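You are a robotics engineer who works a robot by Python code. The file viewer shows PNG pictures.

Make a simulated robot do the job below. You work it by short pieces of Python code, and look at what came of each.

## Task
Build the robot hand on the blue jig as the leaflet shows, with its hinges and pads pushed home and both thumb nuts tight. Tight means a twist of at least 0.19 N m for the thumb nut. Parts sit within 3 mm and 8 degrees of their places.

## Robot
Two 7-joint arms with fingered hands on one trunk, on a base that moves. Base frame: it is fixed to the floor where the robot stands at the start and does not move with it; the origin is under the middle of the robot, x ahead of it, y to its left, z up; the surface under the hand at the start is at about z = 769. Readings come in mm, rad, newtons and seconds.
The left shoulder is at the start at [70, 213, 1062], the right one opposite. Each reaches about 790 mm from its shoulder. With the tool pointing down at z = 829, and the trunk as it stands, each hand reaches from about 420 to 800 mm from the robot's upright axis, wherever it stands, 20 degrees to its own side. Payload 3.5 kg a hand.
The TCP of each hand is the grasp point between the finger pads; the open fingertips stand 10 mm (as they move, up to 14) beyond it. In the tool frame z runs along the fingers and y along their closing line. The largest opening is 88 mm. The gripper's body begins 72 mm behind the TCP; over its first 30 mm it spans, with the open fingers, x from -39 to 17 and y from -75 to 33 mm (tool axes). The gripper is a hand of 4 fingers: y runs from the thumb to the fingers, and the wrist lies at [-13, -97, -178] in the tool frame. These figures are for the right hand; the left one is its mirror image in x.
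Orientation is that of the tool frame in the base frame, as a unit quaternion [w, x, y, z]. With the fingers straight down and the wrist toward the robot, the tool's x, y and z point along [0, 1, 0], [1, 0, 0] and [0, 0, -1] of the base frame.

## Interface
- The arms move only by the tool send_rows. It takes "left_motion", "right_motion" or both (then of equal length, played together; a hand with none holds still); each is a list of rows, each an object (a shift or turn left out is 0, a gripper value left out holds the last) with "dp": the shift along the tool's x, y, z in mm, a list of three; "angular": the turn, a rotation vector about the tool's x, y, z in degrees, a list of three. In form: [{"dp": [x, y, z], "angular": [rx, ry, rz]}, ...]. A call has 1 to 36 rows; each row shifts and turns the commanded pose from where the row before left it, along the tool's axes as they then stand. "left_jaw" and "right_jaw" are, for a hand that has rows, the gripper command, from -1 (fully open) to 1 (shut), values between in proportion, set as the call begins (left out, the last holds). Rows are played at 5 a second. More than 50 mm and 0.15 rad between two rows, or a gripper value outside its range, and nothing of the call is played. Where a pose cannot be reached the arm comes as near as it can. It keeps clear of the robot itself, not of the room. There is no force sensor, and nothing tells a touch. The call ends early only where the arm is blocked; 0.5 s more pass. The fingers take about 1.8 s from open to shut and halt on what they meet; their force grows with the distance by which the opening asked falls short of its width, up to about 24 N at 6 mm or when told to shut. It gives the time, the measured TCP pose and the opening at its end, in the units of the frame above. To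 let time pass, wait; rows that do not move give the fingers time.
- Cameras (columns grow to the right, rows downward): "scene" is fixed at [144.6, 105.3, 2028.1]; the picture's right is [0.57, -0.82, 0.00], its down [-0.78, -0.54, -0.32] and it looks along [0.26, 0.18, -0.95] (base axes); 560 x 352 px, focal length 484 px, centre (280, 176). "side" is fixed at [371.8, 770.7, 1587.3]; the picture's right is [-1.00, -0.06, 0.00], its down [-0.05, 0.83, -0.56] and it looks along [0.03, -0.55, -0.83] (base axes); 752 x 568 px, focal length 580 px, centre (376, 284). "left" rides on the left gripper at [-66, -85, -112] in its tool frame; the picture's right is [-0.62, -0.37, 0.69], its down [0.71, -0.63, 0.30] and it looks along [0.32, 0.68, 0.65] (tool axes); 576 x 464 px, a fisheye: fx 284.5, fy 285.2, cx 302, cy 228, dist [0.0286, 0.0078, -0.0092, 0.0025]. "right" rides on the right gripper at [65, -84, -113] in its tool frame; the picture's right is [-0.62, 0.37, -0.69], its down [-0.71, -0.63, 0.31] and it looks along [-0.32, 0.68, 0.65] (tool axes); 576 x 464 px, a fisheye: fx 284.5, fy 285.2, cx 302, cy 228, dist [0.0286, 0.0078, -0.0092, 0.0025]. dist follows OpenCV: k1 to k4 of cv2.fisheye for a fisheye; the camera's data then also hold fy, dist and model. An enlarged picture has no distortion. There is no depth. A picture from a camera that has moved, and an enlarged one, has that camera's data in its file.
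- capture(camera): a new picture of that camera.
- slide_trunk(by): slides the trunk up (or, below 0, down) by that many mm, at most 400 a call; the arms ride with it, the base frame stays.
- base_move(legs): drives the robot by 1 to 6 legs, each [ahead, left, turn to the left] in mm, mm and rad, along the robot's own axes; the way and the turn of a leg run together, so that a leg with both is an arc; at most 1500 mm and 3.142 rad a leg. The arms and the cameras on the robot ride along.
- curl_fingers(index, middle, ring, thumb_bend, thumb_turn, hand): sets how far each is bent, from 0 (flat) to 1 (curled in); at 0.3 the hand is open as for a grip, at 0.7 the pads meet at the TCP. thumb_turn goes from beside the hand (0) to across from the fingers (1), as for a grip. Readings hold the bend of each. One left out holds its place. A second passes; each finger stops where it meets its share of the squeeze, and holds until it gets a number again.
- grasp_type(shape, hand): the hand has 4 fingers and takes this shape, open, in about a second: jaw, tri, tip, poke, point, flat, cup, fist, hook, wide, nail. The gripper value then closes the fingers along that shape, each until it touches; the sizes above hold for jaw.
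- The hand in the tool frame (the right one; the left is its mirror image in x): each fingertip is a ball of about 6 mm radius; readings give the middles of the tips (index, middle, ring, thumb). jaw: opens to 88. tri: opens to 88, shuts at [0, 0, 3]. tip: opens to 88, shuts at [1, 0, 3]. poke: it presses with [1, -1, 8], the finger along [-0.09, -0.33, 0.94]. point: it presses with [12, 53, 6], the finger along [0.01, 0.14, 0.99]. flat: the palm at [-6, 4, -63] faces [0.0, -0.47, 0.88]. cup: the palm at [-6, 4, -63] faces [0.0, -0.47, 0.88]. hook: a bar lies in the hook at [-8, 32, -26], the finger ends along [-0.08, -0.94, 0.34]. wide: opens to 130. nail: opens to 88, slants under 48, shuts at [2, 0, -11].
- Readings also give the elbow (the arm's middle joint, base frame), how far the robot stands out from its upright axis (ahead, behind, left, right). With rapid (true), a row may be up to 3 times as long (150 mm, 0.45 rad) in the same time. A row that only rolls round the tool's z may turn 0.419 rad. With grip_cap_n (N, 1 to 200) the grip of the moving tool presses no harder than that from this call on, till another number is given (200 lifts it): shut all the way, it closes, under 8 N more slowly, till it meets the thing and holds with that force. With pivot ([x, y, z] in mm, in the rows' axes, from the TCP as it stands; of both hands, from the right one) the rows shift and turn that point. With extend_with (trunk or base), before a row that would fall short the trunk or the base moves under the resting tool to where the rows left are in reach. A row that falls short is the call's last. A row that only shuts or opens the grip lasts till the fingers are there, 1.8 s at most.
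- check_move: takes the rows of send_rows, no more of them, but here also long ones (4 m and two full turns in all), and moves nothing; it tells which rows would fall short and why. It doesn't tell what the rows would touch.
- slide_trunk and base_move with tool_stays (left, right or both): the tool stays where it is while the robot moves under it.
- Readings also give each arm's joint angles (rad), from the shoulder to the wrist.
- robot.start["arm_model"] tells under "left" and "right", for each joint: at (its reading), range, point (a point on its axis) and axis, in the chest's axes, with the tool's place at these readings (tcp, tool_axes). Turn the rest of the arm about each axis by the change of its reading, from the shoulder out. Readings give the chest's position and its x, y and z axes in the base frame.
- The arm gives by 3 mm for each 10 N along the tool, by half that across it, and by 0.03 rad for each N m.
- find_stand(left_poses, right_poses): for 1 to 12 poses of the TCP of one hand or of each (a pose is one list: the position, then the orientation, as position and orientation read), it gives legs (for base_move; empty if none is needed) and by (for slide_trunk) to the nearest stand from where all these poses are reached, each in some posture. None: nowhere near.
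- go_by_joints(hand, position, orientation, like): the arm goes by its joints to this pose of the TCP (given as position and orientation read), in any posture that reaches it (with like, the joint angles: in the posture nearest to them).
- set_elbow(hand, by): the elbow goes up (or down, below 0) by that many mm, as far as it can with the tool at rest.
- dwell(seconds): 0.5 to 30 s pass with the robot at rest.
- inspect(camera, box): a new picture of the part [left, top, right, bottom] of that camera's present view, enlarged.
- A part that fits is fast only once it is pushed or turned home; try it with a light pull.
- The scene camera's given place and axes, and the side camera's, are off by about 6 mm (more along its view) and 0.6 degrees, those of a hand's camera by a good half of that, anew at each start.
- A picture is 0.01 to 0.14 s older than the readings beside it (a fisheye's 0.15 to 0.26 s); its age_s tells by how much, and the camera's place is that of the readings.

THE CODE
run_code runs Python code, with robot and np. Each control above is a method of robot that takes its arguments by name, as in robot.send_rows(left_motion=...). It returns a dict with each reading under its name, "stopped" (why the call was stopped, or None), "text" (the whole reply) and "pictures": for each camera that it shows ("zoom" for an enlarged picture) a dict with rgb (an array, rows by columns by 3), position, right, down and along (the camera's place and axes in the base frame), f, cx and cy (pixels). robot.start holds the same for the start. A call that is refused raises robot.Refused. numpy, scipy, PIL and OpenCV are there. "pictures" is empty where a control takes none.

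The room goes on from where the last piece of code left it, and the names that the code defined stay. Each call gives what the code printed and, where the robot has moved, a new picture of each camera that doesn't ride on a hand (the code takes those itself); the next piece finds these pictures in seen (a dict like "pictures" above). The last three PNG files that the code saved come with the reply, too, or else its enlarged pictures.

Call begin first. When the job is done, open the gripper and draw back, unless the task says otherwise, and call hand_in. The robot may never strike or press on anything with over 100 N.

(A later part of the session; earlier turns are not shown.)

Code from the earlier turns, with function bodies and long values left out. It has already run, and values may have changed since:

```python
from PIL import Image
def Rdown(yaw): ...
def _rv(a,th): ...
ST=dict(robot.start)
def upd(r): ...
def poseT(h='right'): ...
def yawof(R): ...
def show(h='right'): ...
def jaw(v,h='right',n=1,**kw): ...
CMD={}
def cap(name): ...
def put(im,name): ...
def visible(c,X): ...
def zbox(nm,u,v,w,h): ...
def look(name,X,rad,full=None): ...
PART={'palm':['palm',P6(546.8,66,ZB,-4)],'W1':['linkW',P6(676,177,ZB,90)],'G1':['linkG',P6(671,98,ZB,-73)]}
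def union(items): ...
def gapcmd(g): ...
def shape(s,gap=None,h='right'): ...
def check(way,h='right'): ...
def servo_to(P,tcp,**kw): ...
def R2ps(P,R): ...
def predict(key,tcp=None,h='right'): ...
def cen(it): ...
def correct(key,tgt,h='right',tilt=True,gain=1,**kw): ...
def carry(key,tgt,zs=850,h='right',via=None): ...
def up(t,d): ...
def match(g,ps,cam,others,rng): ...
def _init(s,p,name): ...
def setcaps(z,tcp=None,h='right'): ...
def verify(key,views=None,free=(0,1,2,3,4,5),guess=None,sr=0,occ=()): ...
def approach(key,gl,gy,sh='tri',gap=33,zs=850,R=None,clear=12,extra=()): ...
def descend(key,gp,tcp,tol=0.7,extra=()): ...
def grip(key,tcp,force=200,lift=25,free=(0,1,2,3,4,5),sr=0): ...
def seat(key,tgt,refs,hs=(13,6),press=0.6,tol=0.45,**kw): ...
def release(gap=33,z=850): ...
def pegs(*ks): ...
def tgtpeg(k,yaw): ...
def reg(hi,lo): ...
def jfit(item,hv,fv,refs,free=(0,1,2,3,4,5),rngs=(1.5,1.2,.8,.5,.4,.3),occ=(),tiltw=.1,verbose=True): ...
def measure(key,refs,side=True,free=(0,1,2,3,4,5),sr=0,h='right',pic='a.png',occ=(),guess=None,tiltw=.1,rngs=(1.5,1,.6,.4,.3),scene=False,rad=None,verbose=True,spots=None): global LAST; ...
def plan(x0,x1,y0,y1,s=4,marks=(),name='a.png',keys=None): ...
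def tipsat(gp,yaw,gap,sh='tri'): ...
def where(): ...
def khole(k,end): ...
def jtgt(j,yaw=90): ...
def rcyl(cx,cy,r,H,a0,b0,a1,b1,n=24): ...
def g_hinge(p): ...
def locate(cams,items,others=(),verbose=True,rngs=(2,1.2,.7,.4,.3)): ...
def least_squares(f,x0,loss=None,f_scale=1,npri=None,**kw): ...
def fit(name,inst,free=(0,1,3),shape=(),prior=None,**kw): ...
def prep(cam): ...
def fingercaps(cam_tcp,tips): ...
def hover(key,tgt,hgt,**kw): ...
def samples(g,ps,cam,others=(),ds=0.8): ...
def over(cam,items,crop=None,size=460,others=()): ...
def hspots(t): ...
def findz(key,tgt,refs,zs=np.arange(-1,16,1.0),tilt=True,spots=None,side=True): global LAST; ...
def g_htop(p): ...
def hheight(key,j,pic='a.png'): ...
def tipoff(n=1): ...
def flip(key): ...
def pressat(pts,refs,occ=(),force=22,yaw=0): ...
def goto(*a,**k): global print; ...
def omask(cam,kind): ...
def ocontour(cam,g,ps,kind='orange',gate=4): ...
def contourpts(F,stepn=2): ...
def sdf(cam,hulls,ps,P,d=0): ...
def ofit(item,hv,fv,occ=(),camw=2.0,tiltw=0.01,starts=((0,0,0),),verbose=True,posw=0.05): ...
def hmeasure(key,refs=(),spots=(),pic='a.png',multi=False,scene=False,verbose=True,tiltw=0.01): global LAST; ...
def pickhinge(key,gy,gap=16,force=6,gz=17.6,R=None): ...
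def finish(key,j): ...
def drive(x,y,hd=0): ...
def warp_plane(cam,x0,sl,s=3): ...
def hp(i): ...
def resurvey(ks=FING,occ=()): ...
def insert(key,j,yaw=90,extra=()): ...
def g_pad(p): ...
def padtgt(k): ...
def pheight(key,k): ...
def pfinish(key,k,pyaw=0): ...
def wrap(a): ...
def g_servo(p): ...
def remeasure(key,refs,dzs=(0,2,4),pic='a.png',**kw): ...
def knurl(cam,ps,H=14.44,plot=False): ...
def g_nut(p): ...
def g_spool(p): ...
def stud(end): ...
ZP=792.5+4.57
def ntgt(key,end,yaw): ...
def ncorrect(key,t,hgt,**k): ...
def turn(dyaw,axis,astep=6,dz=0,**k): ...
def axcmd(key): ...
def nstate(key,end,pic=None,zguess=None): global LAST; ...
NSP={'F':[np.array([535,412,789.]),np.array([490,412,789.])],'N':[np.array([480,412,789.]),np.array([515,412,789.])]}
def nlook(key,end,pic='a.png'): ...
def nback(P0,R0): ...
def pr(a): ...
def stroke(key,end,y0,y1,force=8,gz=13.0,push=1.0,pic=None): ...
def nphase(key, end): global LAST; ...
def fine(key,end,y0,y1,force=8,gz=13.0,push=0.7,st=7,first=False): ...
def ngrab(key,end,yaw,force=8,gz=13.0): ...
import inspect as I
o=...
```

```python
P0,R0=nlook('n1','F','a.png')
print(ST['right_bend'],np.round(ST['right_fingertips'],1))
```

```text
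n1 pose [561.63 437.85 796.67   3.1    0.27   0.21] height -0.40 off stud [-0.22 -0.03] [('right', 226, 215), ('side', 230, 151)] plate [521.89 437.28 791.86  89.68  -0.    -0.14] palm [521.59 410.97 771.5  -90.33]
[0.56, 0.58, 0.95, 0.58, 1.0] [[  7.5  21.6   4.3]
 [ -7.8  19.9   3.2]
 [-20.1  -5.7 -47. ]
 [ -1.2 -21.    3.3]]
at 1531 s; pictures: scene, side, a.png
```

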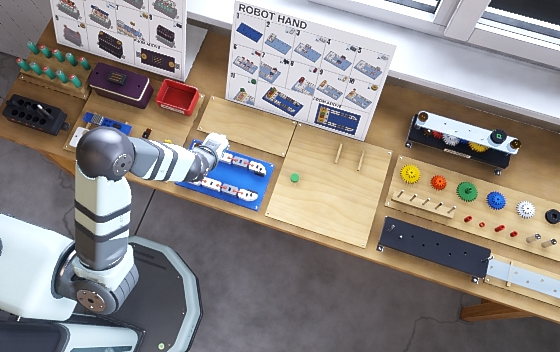

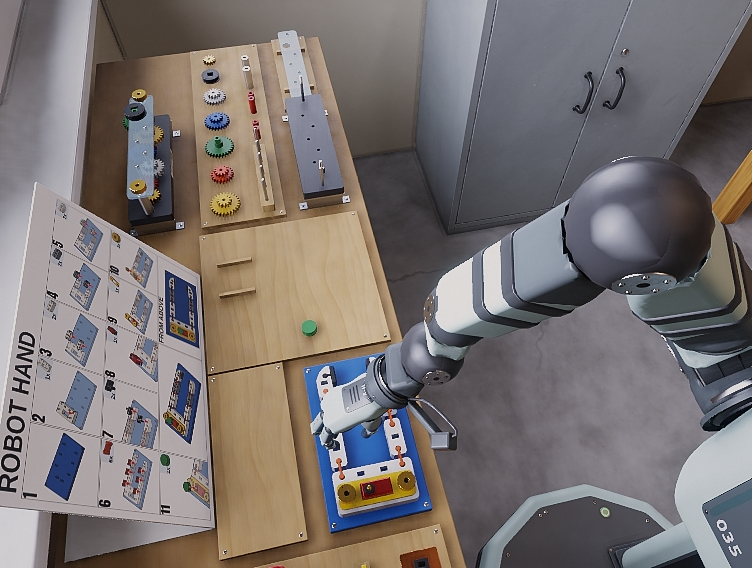

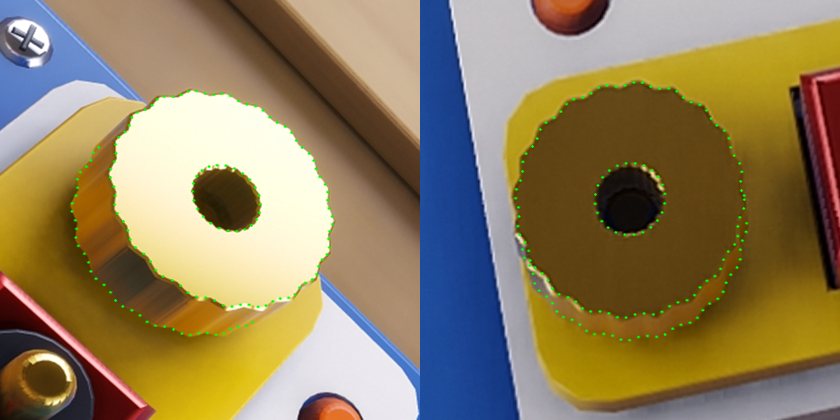

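```python
goto([540,380,850],60)
drive(25,640)
S_=stud('N')
goto([S_[0],S_[1],845],133,settle=3)
show()
```

```text
at [ 23.35 639.67   0.  ]
T [484.84 437.78 845.7 ] yaw 131.93 tilt [-0.16 -0.86] gap 27.6 t 1538.5
at 1539 s; pictures: scene, side
```

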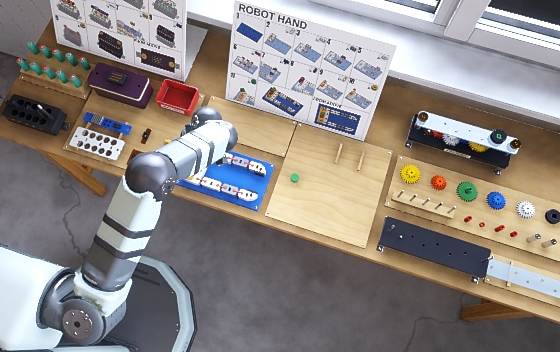

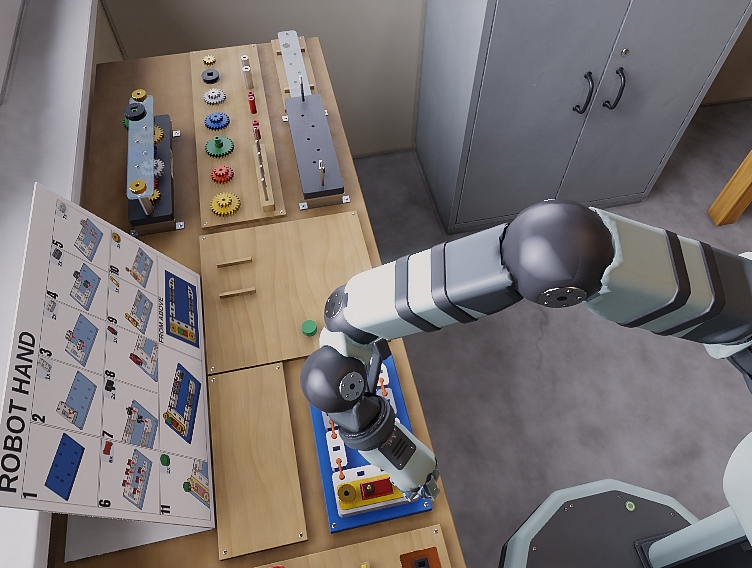

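```python
CMD['right'][0]=poseT()[0].copy()
R=Rdown(133);want=np.r_[stud('N')[:2],PART['n2'][1][2]+13]-R@[0.1,0.3,0]
goto(want+[0,0,22],R=R,step=10,settle=3);print(nstate('n2','N','a.png'));show()
d=want+[0,0,8]-LAST[0][0].tcp[0];print(d)
```

```text
{'h': np.float64(-0.840938039992011), 'ph': np.float64(10.672291305140448), 'yaw': np.float64(131.86012687244272), 'off': array([-0.26,  0.55, 33.73]), 'sc': np.float64(132.7018185343371), 'e': array([-0.53,  0.7 , -1.65]), 'nyaw': np.float64(16.532418177583168)}
T [480.94 439.43 830.4 ] yaw 131.87 tilt [-0.16 -0.86] gap 27.6 t 1539.6
[  0.53  -0.7  -12.35]
at 1540 s; pictures: scene, side, a.png
```

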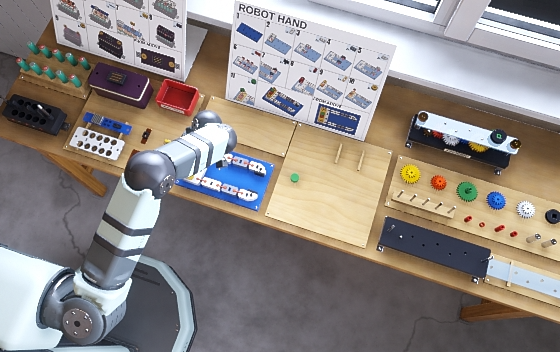

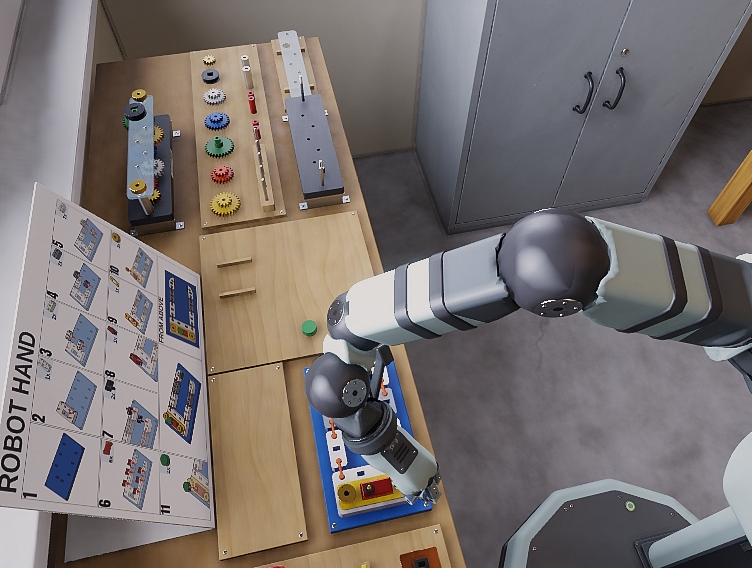

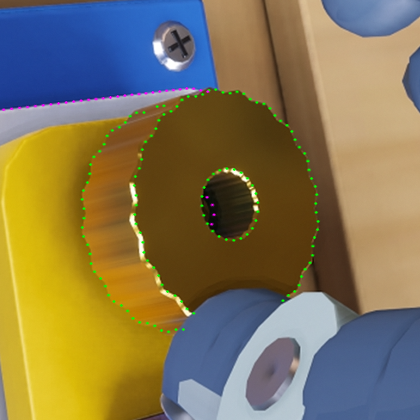

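```python
goto(dP=d,step=6,settle=3)
o=fine('n2','N',133,70,force=8,first=True)
o=fine('n2','N',133,70,force=14)
show()
```

```text
force 8 h -0.77 nut steps [ 0.2  0.2  0.3  0.5 -2.   4.2  9.6  8.2 13.4] sum 35 of 63 phase 17.7 shear [ 0.5  0.9  0.1  0.1  2.  -4.4 -0.5  0.5  1.8] gap 13.1
force 14 h -0.93 nut steps [ 0.6  0.4  0.9 -3.7 -1.8 11.9  8.6  6.8  9.5] sum 33 of 63 phase 17.6 shear [  1.9   1.9   0.8   0.9   1.5   1.5 -10.7  -9.8  -8.8] gap 5.6
T [477.76 442.85 812.  ] yaw 69.41 tilt [ 0.   -0.36] gap 5.6 t 1571.3
at 1571 s; pictures: scene, side, 3399_zoom.png, 3402_zoom.png, 3405_zoom.png
```

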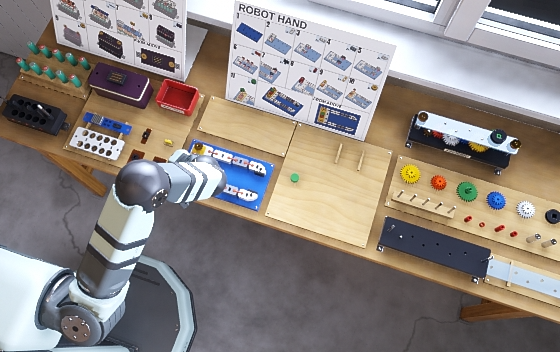

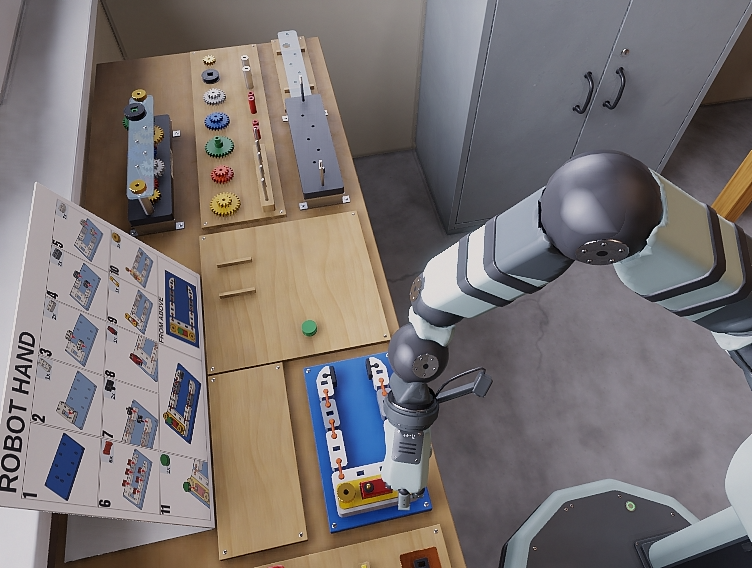

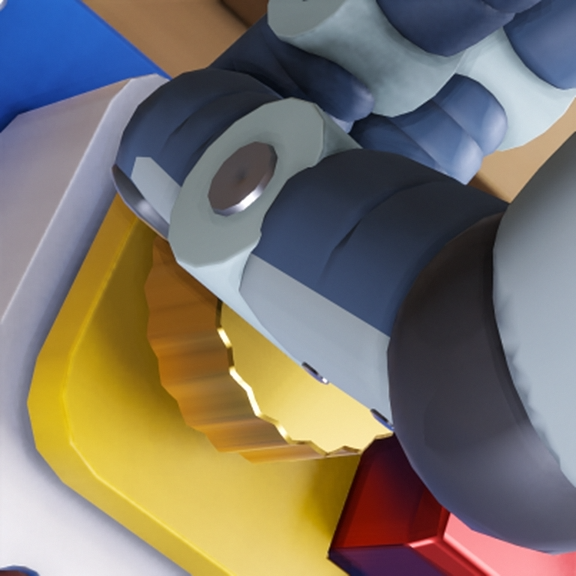

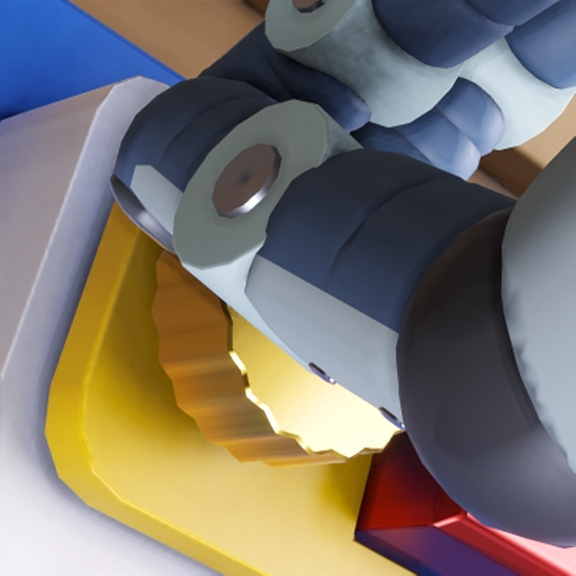

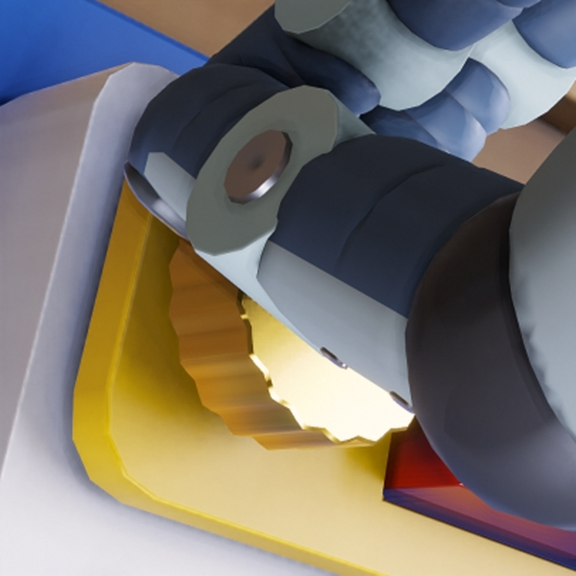

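```python
print(np.round(ST['right_fingertips'],1),ST['right_bend'],CMD['right'][0],poseT()[0])
jaw(gapcmd(28));print(np.round(ST['right_fingertips'],1));show()
goto(dP=[0,0,20],step=7,settle=3);print(np.round(ST['right_fingertips'],1));show()
PART['n2'][1][2]=ZP-0.46
P0,R0=nlook('n2','N','a.png')
```

```text
[[  6.6   4.2   2.1]
 [ -6.3  10.8   3. ]
 [-20.7  -3.6 -56.1]
 [  9.   -2.6  -1.2]] [0.71, 0.65, 1.0, 0.68, 0.97] [482.52 437.19 808.82] [477.76 442.85 812.  ]
[[  6.8  20.7   3.1]
 [ -8.1  21.2   2.8]
 [-20.9  -5.8 -46.1]
 [ -0.3 -21.7   1.1]]
T [481.61 437.05 810.4 ] yaw 69.06 tilt [-0.18 -0.91] gap 29.8 t 1572.5
[[  6.8  20.7   3.1]
 [ -8.1  21.2   2.8]
 [-20.9  -5.8 -46.1]
 [  0.  -20.2   1.8]]
T [481.8 437.  828.7] yaw 69.06 tilt [-0.18 -0.91] gap 29.6 t 1573.8
n2 pose [482.05 438.67 796.66   5.66   0.2    0.07] height -0.41 off stud [-0.15 -0.  ] [('right', 226, 214), ('side', 229, 150)] plate [522.47 437.43 792.18  89.23   0.06  -0.04] palm [521.93 410.99 771.5  -90.77]
at 1578 s; pictures: scene, side, a.png
```

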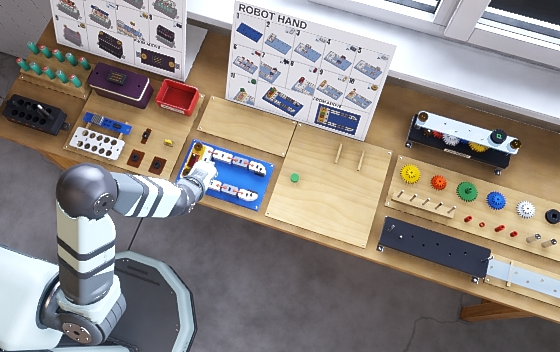

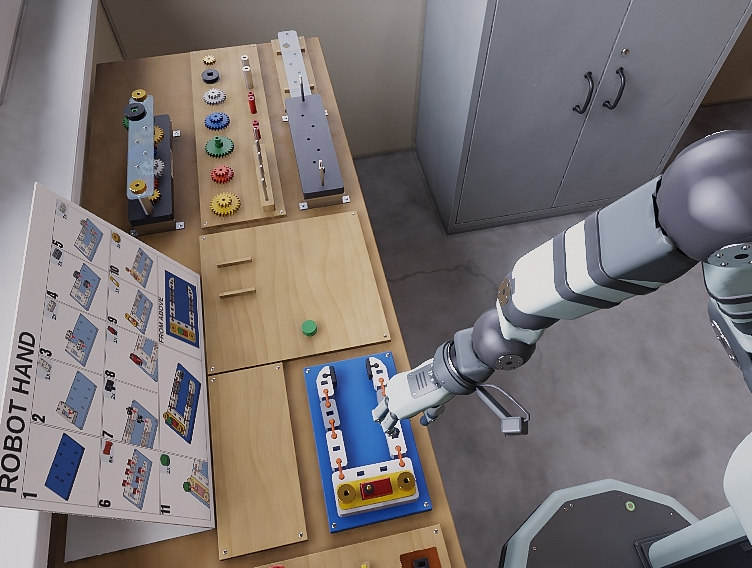

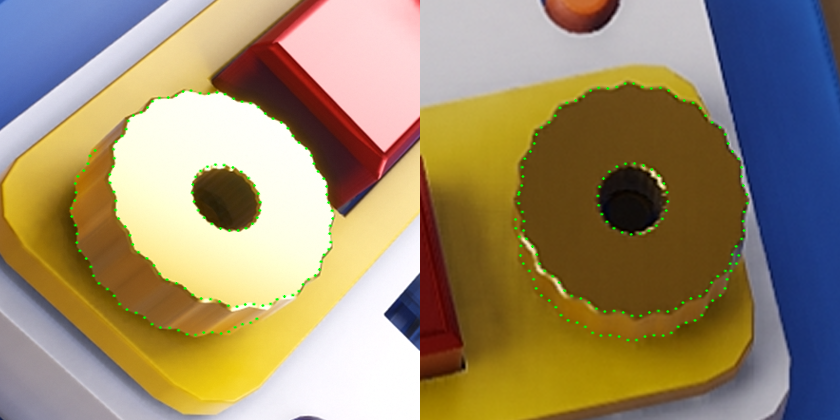

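```python
def arrive(key,end,yaw):
    S_=stud(end);goto([S_[0],S_[1],848],yaw,settle=3)
    R=Rdown(yaw);PART[key][1][2]=ZP-0.45;want=np.r_[stud(end)[:2],PART[key][1][2]+13]-R@[0.1,0.3,0]
    CMD['right'][0]=poseT()[0].copy()
    goto(want+[0,0,22],R=R,step=10,settle=3);a=nstate(key,end)
    goto(dP=want+[0,0,8]-LAST[0][0].tcp[0],step=6,settle=3);nstate(key,end)
    goto(dP=want-LAST[0][0].tcp[0],step=6,settle=3);return nstate(key,end)
def ryaw(): return yawof(poseT()[1])
def tight(key,end,y0,n=8,st=4,force=200,gz=12.5,pic=None):
    if abs(yawof(CMD['right'][1])-y0)>.5: turn(y0-yawof(CMD['right'][1]),axcmd(key),astep=8)
    PART[key][1][2]=ZP-0.45
    R=CMD['right'][1];want=np.r_[stud(end)[:2],ZP-0.45+gz]-R@[0.1,0.3,0]
    for k in range(3):
        a=nstate(key,end);d=want-LAST[0][0].tcp[0]
        if np.linalg.norm(d)<0.6: break
        goto(dP=d*.9,settle=3)
    else: a=nstate(key,end)
    ax=axcmd(key);e0=ryaw()-yawof(CMD['right'][1]);p0=poseT()[0]-CMD['right'][0]
    print('before: phase %.1f sc %.0f yawerr %.2f off'%(a['nyaw'],a['sc'],e0),a['off'])
    jaw(1,grip_cap_n=force);upd(robot.dwell(seconds=.5));ph=a['nyaw'];tot=0
    for i in range(n+1):
        if i: turn(-st,ax)
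        p,y,sc=nphase(key,end);d=(ph-p+6)%18-6;ph=p;tot+=d;T=np.array(ST['right_fingertips']);dp=poseT()[1].T@(poseT()[0]-CMD['right'][0]-p0)
        print(' %2d nut %5.1f tot %5.1f sc %3.0f wind %5.2f gap %4.1f dp'%(i*st,d,tot,sc,ryaw()-yawof(CMD['right'][1])-e0,ST['right_finger_gap']),np.round(dp,1),'tips',np.round(T[[0,1,3],:2].ravel(),1))
        if ST['right_finger_gap']<10.5 or np.hypot(*dp[:2])>3.5: break
    y1=ryaw();J1=np.array(ST['right_joint angles'])
    if pic: put(LAST[0][0].rgb if hasattr(LAST[0][0],'rgb') else None,pic)
    jaw(gapcmd(28));upd(robot.dwell(seconds=.5));y2=ryaw();b=nstate(key,end)
    print('after: phase %.1f (moved %.1f mod 18) sc %.0f relax %.2f deg -> %.2f Nm'%(b['nyaw'],(a['nyaw']-b['nyaw'])%18,b['sc'],y1-y2,np.radians(y1-y2)/.03),'dJ',np.round(np.degrees(J1-np.array(ST['right_joint angles'])),2))
    return a,b
print(arrive('n2','N',112));show()
r=tight('n2','N',112,n=7)
```

```text
{'h': np.float64(-0.7841074612975945), 'ph': np.float64(2.9565891505211255), 'yaw': np.float64(110.98156020630735), 'off': array([ 0.9 , -1.07, 13.06]), 'sc': np.float64(161.09450985252363), 'e': array([ 1.37, -1.12, -0.47]), 'nyaw': np.float64(5.93814935682848)}
T [482.77 437.13 810.3 ] yaw 110.96 tilt [-0.08 -0.81] gap 29.6 t 1585.2
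before: phase 5.7 sc 135 yawerr -1.04 off [-0.14 -0.02 13.36]
  0 nut  -0.7 tot  -0.7 sc 101 wind  0.00 gap 15.8 dp [0.  0.  0.1] tips [  8.1  12.6  -8.2  11.7   1.7 -16.1]
  4 nut  -0.1 tot  -0.8 sc  99 wind  0.16 gap 13.5 dp [0.3 0.3 0.3] tips [  8.4  10.4  -5.6  12.5  -0.3 -16. ]
  8 nut   1.0 tot   0.2 sc  99 wind  0.10 gap 14.1 dp [ 0.6 -1.3  0.8] tips [  7.5  11.8 -12.9   8.5  -1.  -13.7]
 12 nut   0.2 tot   0.5 sc 103 wind  0.09 gap 13.1 dp [ 0.1 -1.   0.9] tips [  8.5  12.6 -12.    9.7  -1.9 -15.2]
 16 nut  -0.4 tot   0.1 sc  98 wind  0.12 gap 11.7 dp [-1.6 -0.6  1.2] tips [  9.9  10.9  -6.8  10.6  -0.9 -15.3]
 20 nut  -2.0 tot  -2.0 sc 110 wind  0.16 gap 14.2 dp [-1.4 -0.9  1. ] tips [  6.3  11.8  -6.9   9.2  -0.9 -16.2]
 24 nut   6.7 tot   4.7 sc  24 wind  0.12 gap 12.4 dp [-4.4 -1.  -0.3] tips [  6.4  13.1  -7.9   5.8  -0.2 -14.5]
after: phase 7.6 (moved 16.1 mod 18) sc 132 relax -0.12 deg -> -0.07 Nm dJ [ 0.    0.    0.   -0.34  0.11  0.11 -0.11]
at 1599 s; pictures: scene, side, 3467_zoom.png, 3470_zoom.png, 3474_zoom.png
```

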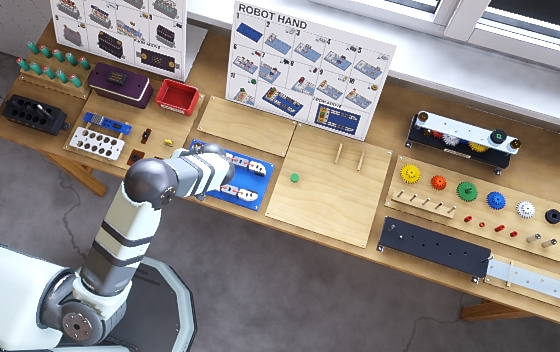

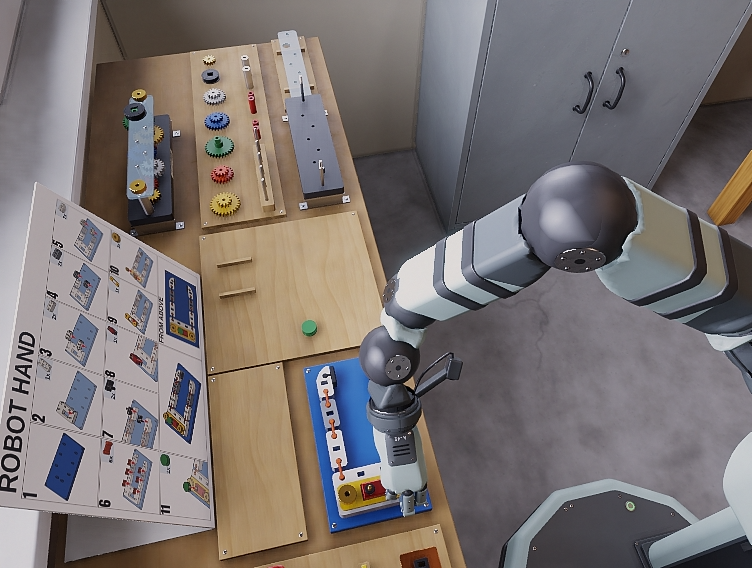

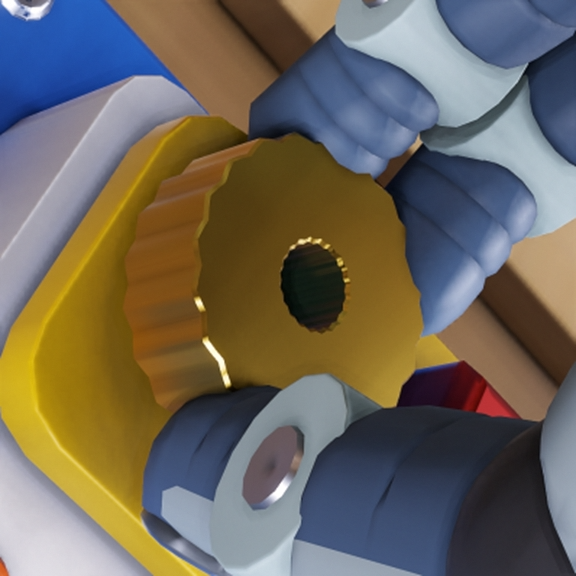

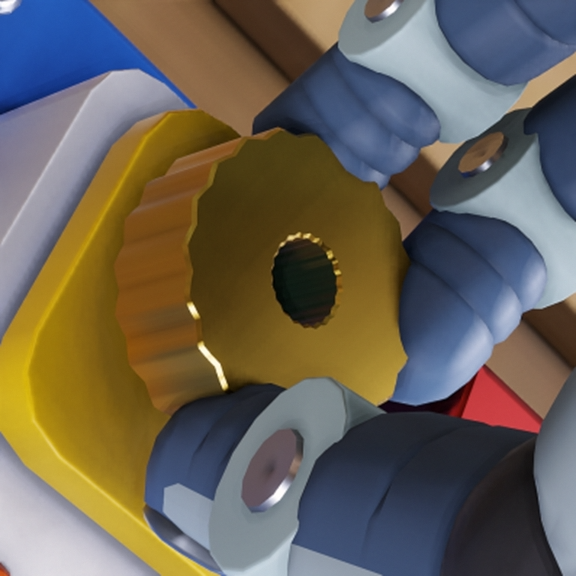

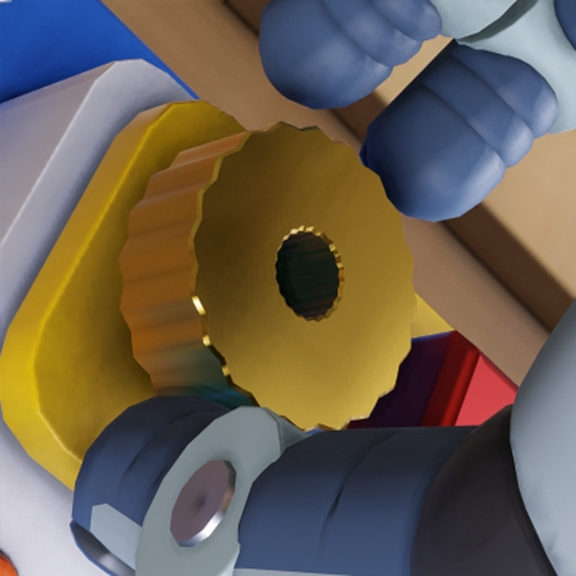

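```python
def camyaw(key,end):
    nstate(key,end);return yawof(LAST[0][0].tcp[1])
ax=axcmd('n2')
turn(112-yawof(CMD['right'][1]),ax,astep=8)
base=[]
for i in range(8):
    if i: turn(-4,ax)
    c=yawof(CMD['right'][1]);base.append((c,ryaw()-c,camyaw('n2','N')-c,*(poseT()[0]-CMD['right'][0])))
print(np.round(base,2))
for i in range(4):
    jaw(gapcmd(28));c=yawof(CMD['right'][1]);print('zero row',round(ryaw()-c,3),round(camyaw('n2','N')-c,3),np.round(poseT()[0]-CMD['right'][0],2))
print(ST['right_orientation'],ST['right_joint angles'])
```

```text
[[112.    -1.04  -0.93   0.09   1.21   0.32]
 [108.    -1.24  -1.22   0.12   1.21   0.22]
 [104.    -1.3   -1.24   0.04   1.13   0.12]
 [100.    -1.05  -1.04  -0.17   1.    -0.08]
 [ 96.    -1.03  -1.    -0.06   0.87  -0.18]
 [ 92.    -1.21  -1.3    0.02   0.66   0.12]
 [ 88.    -1.04  -0.97   1.54   1.08   0.82]
 [ 84.    -1.41  -1.38   1.78   1.04   0.82]]
zero row -1.177 -1.351 [1.49 1.12 0.82]
zero row -1.177 -1.341 [1.59 1.09 0.72]
zero row -1.177 -1.342 [1.49 1.12 0.72]
zero row -1.177 -1.343 [1.59 1.09 0.72]
[0.008, -0.078, 0.997, -0.001] [2.26, 0.188, -0.298, 1.794, -0.843, -0.433, -1.41]
at 1608 s; pictures: scene, side, 3511_zoom.png, 3514_zoom.png, 3517_zoom.png
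```

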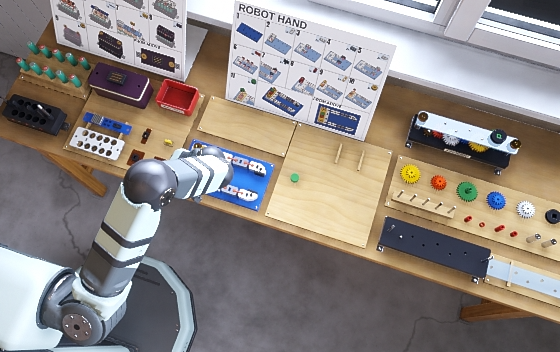

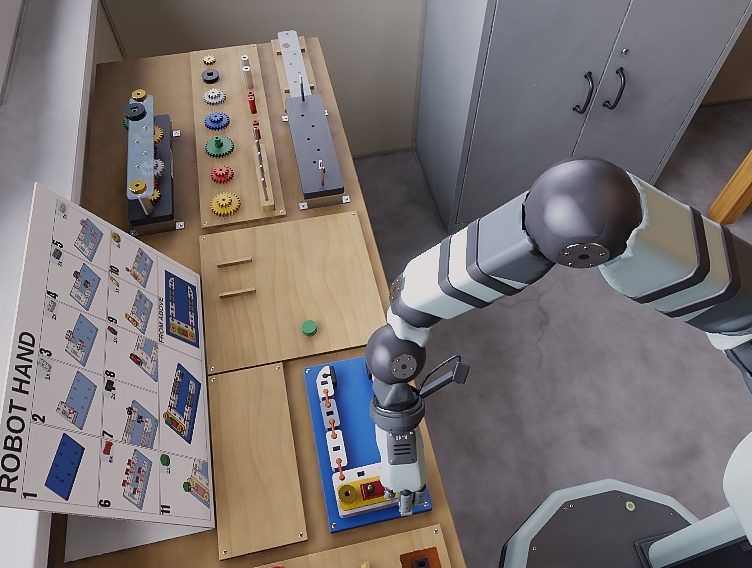

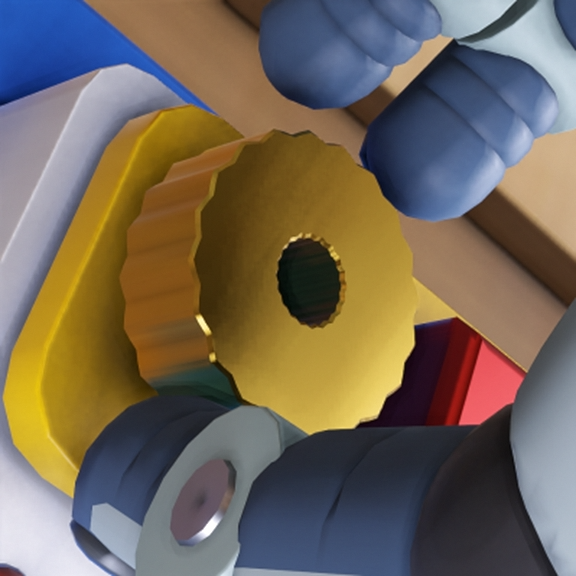

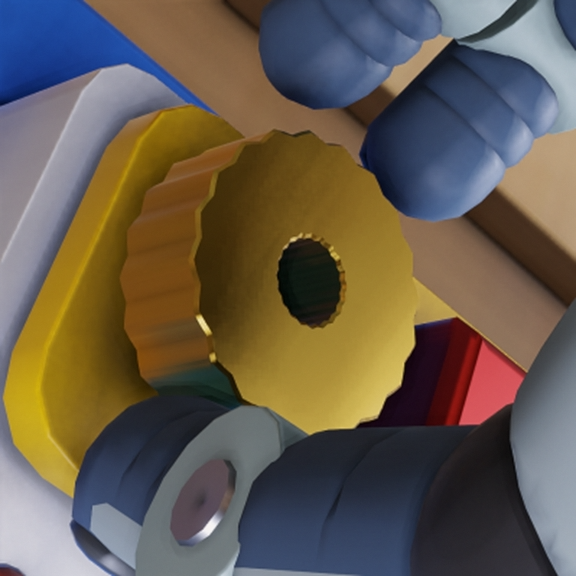

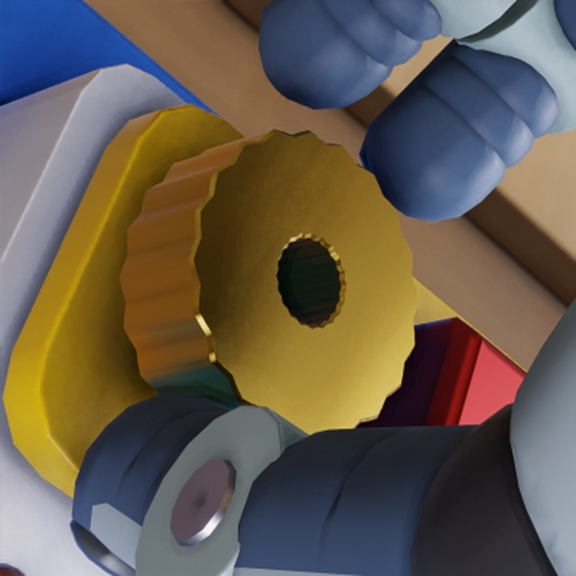

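```python
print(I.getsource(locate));print(NSP)
def campose(key,end):
    c=cap('right');Z=[setcaps(look('right',x,30,c)) for x in NSP[end] if visible(c,x)]
    occ=[PART[k] for k in('plate','servo','h1','h2','n1','n2')]
    P,R=locate(Z,[PART['palm']],occ,verbose=False);return P,R,len(Z)
print(campose('n2','N'))
```

```text
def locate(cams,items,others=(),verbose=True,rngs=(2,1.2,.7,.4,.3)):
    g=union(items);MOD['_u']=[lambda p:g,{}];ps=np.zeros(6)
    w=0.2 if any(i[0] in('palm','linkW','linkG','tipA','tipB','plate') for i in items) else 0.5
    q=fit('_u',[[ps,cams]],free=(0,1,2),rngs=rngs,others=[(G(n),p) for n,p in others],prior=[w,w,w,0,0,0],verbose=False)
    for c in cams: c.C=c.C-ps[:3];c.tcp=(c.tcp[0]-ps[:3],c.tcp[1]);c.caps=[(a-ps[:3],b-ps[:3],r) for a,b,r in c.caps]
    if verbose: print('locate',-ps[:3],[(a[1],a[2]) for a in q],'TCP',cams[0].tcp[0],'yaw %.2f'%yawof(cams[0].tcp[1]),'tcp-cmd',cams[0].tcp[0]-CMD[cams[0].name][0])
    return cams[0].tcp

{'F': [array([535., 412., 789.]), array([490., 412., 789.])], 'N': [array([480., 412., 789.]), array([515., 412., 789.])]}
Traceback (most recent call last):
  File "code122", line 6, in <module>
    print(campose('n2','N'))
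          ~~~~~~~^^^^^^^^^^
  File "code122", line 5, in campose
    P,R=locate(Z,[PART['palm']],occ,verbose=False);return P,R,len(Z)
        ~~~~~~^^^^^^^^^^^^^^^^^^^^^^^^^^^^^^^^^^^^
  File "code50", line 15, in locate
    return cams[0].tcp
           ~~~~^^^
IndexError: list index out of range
at 1608 s; pictures: none, as the robot has not moved
```

```python
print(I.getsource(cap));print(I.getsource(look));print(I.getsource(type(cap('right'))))
c=cap('right');print([k for k in vars(c)])
r=robot.capture(camera='right');from PIL import Image
Image.fromarray(r['pictures']['right']['rgb']).resize((1152,928),Image.LANCZOS).save('a.png')
```

```text
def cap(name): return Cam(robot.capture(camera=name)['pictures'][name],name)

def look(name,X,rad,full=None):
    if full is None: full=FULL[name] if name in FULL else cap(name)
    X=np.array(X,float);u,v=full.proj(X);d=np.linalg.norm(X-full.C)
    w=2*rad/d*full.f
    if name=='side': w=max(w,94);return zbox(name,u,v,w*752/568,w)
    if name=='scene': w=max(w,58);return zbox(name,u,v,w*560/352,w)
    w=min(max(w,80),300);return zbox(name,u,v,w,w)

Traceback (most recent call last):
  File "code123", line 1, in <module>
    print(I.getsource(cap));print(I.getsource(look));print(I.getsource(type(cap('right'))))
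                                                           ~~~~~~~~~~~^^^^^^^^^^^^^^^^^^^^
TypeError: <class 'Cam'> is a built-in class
at 1608 s; pictures: none, as the robot has not moved
```

```python
c=cap('right');print([k for k in vars(c)],[k for k in dir(type(c)) if not k.startswith('_')])
r=robot.capture(camera='right');from PIL import Image
Image.fromarray(r['pictures']['right']['rgb']).resize((1152,928),Image.LANCZOS).save('a.png')
```

```text
['name', 'rgb', 'f', 'fy', 'cx', 'cy', 'dist', 'C0', 'R0', 'C', 'R', 'tcp', 'cmd'] ['onz', 'proj', 'ray']
at 1608 s; pictures: a.png
```

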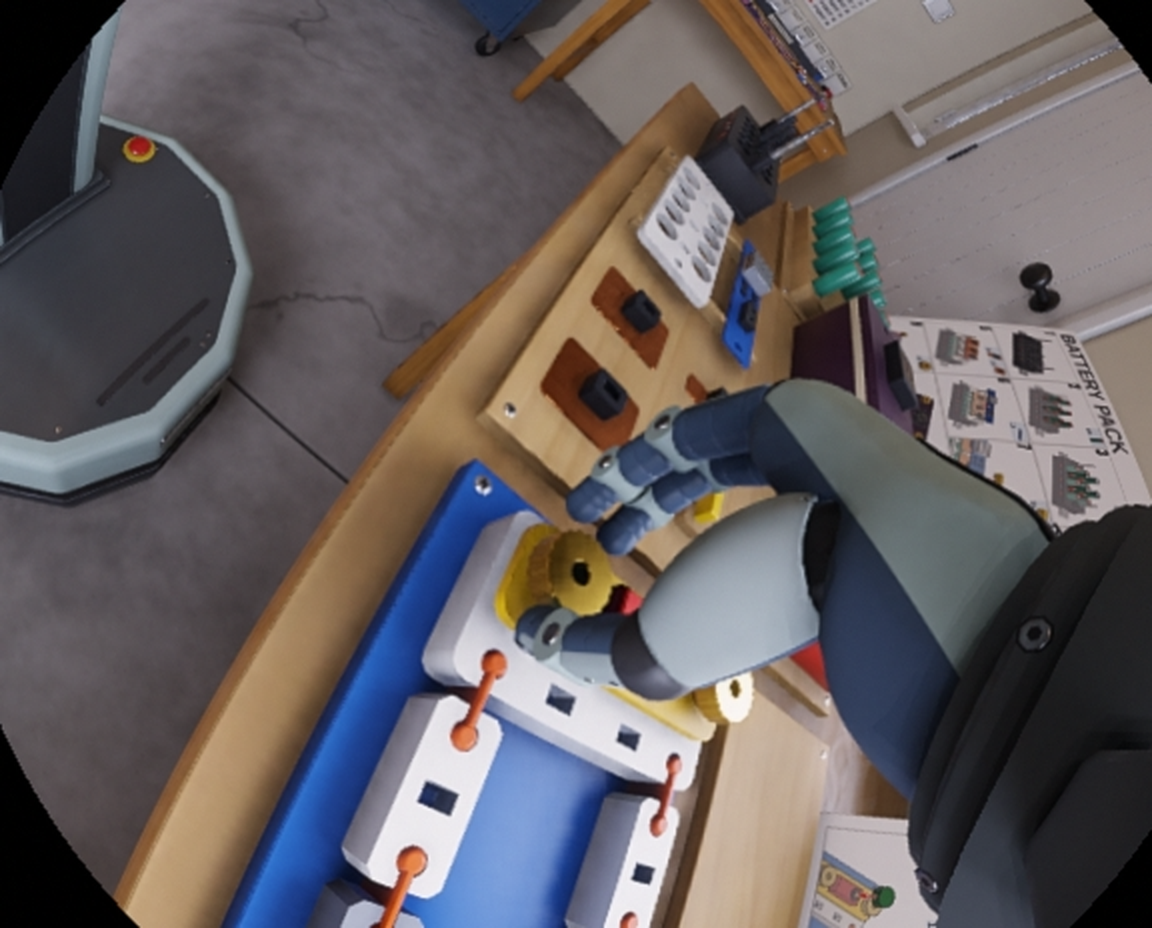

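```python
import cv2
def far(): return zbox('right',465,75,130,130)
def fyaw(A,B,depth=2500.):
    a,b=[cv2.cvtColor(x.rgb,cv2.COLOR_RGB2GRAY) for x in(A,B)]
    p=cv2.goodFeaturesToTrack(a,150,0.02,10);q,s,e=cv2.calcOpticalFlowPyrLK(a,b,p,None,winSize=(31,31),maxLevel=3);out=[]
    for (u,v),(u2,v2),ok in zip(p[:,0],q[:,0],s[:,0]):
        if not ok: continue
        d1=A.ray(u,v)[1];d2=A.ray(u2,v2)[1]
        if d1[2]<-0.3: continue
        X=d1*depth-(B.C0-A.C0)
        out.append(np.degrees(np.arctan2(X[1],X[0])-np.arctan2(d2[1],d2[0])))
    out=np.array(out);m=np.median(out);return m,len(out),np.median(abs(out-m))
def tight(key,end,y0,n=8,st=4,force=200,gz=12.0,gmin=10.5,dmax=3.5,verbose=True,dz=0):
    if abs(yawof(CMD['right'][1])-y0)>.5: turn(y0-yawof(CMD['right'][1]),axcmd(key),astep=8)
    PART[key][1][2]=ZP-0.45
    R=CMD['right'][1];want=np.r_[stud(end)[:2],ZP-0.45+gz]-R@[0.1,0.3,0]
    for k in range(3):
        a=nstate(key,end);d=want-LAST[0][0].tcp[0]
        if np.linalg.norm(d)<0.7: break
        goto(dP=d*.9,settle=3)
    else: a=nstate(key,end)
    ax=axcmd(key);c=cap('right');e0=yawof(c.tcp[1])-yawof(CMD['right'][1]);p0=c.tcp[0]-CMD['right'][0]
    print('before: phase %.1f sc %.0f yawerr %.2f off'%(a['nyaw'],a['sc'],e0),a['off'])
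    jaw(1,grip_cap_n=force);upd(robot.dwell(seconds=.5));ph=a['nyaw'];tot=0
    for i in range(n+1):
        if i: turn(-st,ax,dz=dz*(i==1))
        p,y,sc=nphase(key,end);d=(ph-p+6)%18-6;ph=p;tot+=d;T=np.array(ST['right_fingertips']);P,R=LAST[0][0].tcp;dp=R.T@(P-CMD['right'][0]-p0)
        if verbose: print(' %2d nut %5.1f tot %5.1f sc %3.0f wind %5.2f gap %4.1f dp'%(i*st,d,tot,sc,y-yawof(CMD['right'][1])-e0,ST['right_finger_gap']),np.round(dp,1),'tips',np.round(T[[0,1,3],:2].ravel(),1))
        if ST['right_finger_gap']<gmin or np.hypot(*dp[:2])>dmax: break
    A=far();c1=cap('right');global GRIP;GRIP=LAST[0][0]
    jaw(gapcmd(28));upd(robot.dwell(seconds=.7));B=far();c2=cap('right');b=nstate(key,end);f=fyaw(A,B)
    print('after: phase %.1f (moved %.1f mod 18; tracked %.1f) sc %.0f | relax image %.3f (n %d mad %.3f) reading %.3f -> %.2f Nm; shift'%(b['nyaw'],(a['nyaw']-b['nyaw']+3)%18-3,tot,b['sc'],-f[0],f[1],f[2],yawof(c1.tcp[1])-yawof(c2.tcp[1]),np.radians(-f[0])/.03),np.round(c1.tcp[1].T@(c1.tcp[0]-c2.tcp[0]),1))
    Image.fromarray(np.hstack([GRIP.rgb,A.rgb])).save('a.png')
    return a,b
r=tight('n2','N',112,n=7,force=14)
```

```text
before: phase 7.8 sc 158 yawerr -1.25 off [ 0.49  0.21 13.49]
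  0 nut   0.4 tot   0.4 sc 109 wind -0.03 gap 15.6 dp [-0.1 -0.2  0. ] tips [  7.8  13.4  -7.3  13.3   0.6 -15.7]
  4 nut   0.4 tot   0.8 sc 112 wind  0.13 gap 15.2 dp [-0.2 -0.8 -0.2] tips [  7.8  13.4  -7.3  13.3  -0.3 -15.3]
  8 nut   0.7 tot   1.5 sc 118 wind  0.00 gap 15.3 dp [-0.6 -0.2  0.7] tips [  7.8  13.4  -8.3  13.7  -1.5 -14.8]
 12 nut   0.4 tot   1.9 sc 107 wind  0.15 gap 15.0 dp [-0.3  0.2  0.2] tips [  7.8  13.4  -6.4  12.7  -1.5 -14.8]
 16 nut   0.2 tot   2.1 sc 103 wind  0.35 gap 15.1 dp [0.3 0.1 0.1] tips [  7.8  13.4  -7.6  13.9  -2.  -15.6]
 20 nut   0.6 tot   2.7 sc 103 wind  0.46 gap 15.9 dp [ 0.  -0.2 -0.7] tips [  8.   14.   -8.5  13.3  -0.6 -14.7]
 24 nut   0.0 tot   2.7 sc 103 wind  0.27 gap 14.4 dp [ 0.1 -0.8  0.3] tips [  7.4  13.5  -7.3  11.7  -0.4 -14.7]
 28 nut  -0.2 tot   2.5 sc 101 wind  0.37 gap 14.3 dp [ 0.3  0.  -0.1] tips [  7.9  12.7  -7.3  11.7  -0.4 -15.4]
after: phase 6.7 (moved 1.1 mod 18; tracked 2.5) sc 143 | relax image 0.168 (n 150 mad 0.002) reading 0.198 -> 0.10 Nm; shift [0.4 1.  0.3]
at 1622 s; pictures: scene, side, a.png
```

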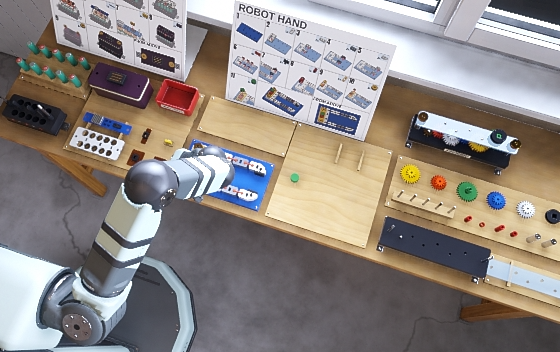

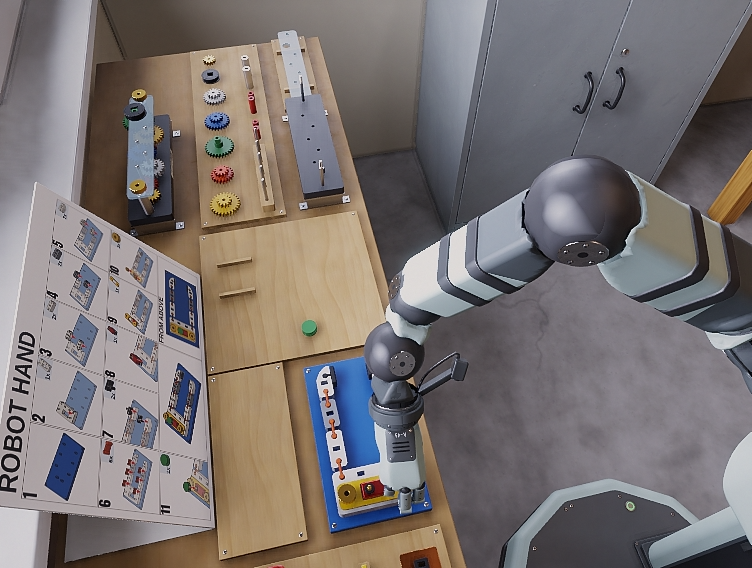

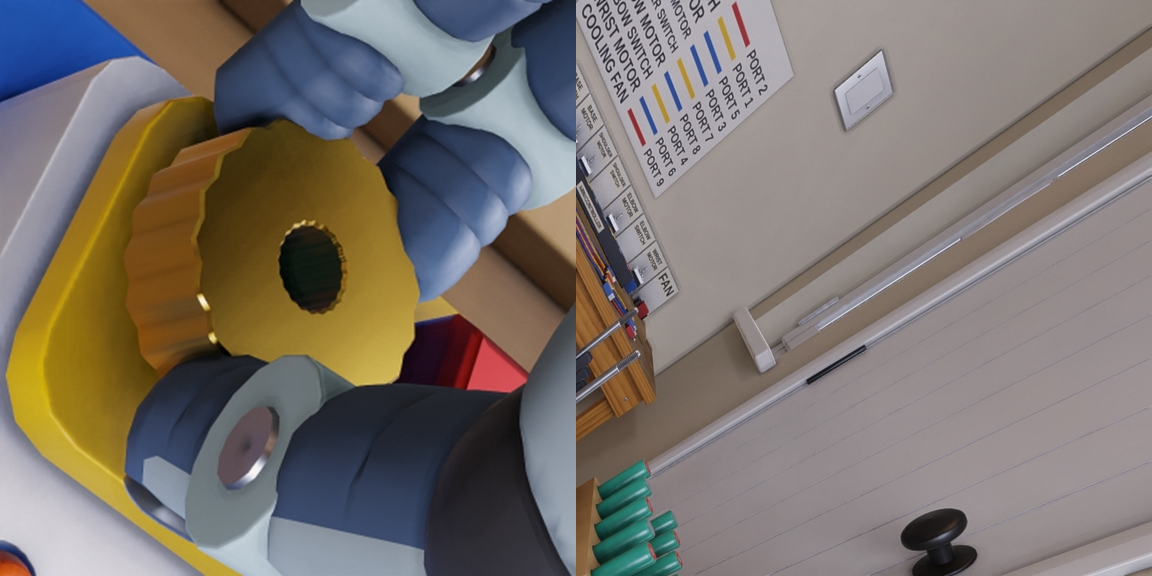

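```python
def centre(key,end,y0,gz=12.0,off=(0.1,0.3),tol=0.7):
    if abs(yawof(CMD['right'][1])-y0)>.5: turn(y0-yawof(CMD['right'][1]),axcmd(key),astep=8)
    PART[key][1][2]=ZP-0.45
    R=CMD['right'][1];want=np.r_[stud(end)[:2],ZP-0.45+gz]-R@[off[0],off[1],0]
    for k in range(4):
        a=nstate(key,end);d=want-LAST[0][0].tcp[0]
        if np.linalg.norm(d)<tol: break
        goto(dP=d*.9,settle=3)
    else: a=nstate(key,end)
    return a
def roll(deg,n=1):
    upd(robot.send_rows(right_motion=[{'angular':[0,0,deg/n]}]*n))
    CMD['right'][1]=CMD['right'][1]@_rv([0,0,1],np.radians(deg))
def quick(key,end,y0,deg,n,force,gz=12.0,off=(0.1,0.3),og=28):
    a=centre(key,end,y0,gz,off);jaw(1,grip_cap_n=force);upd(robot.dwell(seconds=.5));T0=np.array(ST['right_fingertips']);g0=ST['right_finger_gap']
    roll(deg,n);T=np.array(ST['right_fingertips']);g1=ST['right_finger_gap'];A=far();c1=cap('right');A2=far();p,y,sc=nphase(key,end);Gp=LAST[0][0];A3=far()
    jaw(gapcmd(og));upd(robot.dwell(seconds=.7));B=far();c2=cap('right');b=nstate(key,end);f=[-fyaw(x,B)[0] for x in(A,A2,A3)]
    print('F',force,'deg',deg,'n',n,'off',np.round(a['off'],1),'phase %.1f>%.1f moved %.1f (held %.1f) sc %.0f'%(a['nyaw'],b['nyaw'],(a['nyaw']-b['nyaw']+3)%18-3,(a['nyaw']-p+3)%18-3,b['sc']),'Nm',np.round(np.radians(f)/.03,3),'shift',np.round(c1.tcp[1].T@(c1.tcp[0]-c2.tcp[0]),1),'gap',g0,g1,'tips',np.round(T0[[0,1,3],:2].ravel(),1),np.round(T[[0,1,3],:2].ravel(),1))
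    Image.fromarray(np.hstack([Gp.rgb,LAST[0][0].rgb])).save('a.png')
    return a,b
r=quick('n2','N',110,20,1,14)
r=quick('n2','N',110,20,1,14)
```

```text
F 14 deg 20 n 1 off [ 0.4 -0.  12.8] phase 6.7>5.6 moved 1.1 (held 1.5) sc 146 Nm [0.26 0.26 0.26] shift [ 1.5  0.6 -0.4] gap 16.3 15.7 tips [  7.4  12.9  -7.8  13.1   0.1 -16.2] [  7.   13.2  -7.2  13.6  -4.  -15.1]
F 14 deg 20 n 1 off [ 0.3 -0.1 12.4] phase 5.4>5.3 moved 0.1 (held 2.1) sc 144 Nm [0.95 0.95 0.95] shift [-0.1 -0.9  0.1] gap 17.1 15.6 tips [  8.2  13.2  -8.1  13.2   0.3 -15.4] [  9.1  12.8  -8.1  13.2  -4.1 -14.7]
at 1636 s; pictures: scene, side, a.png
```

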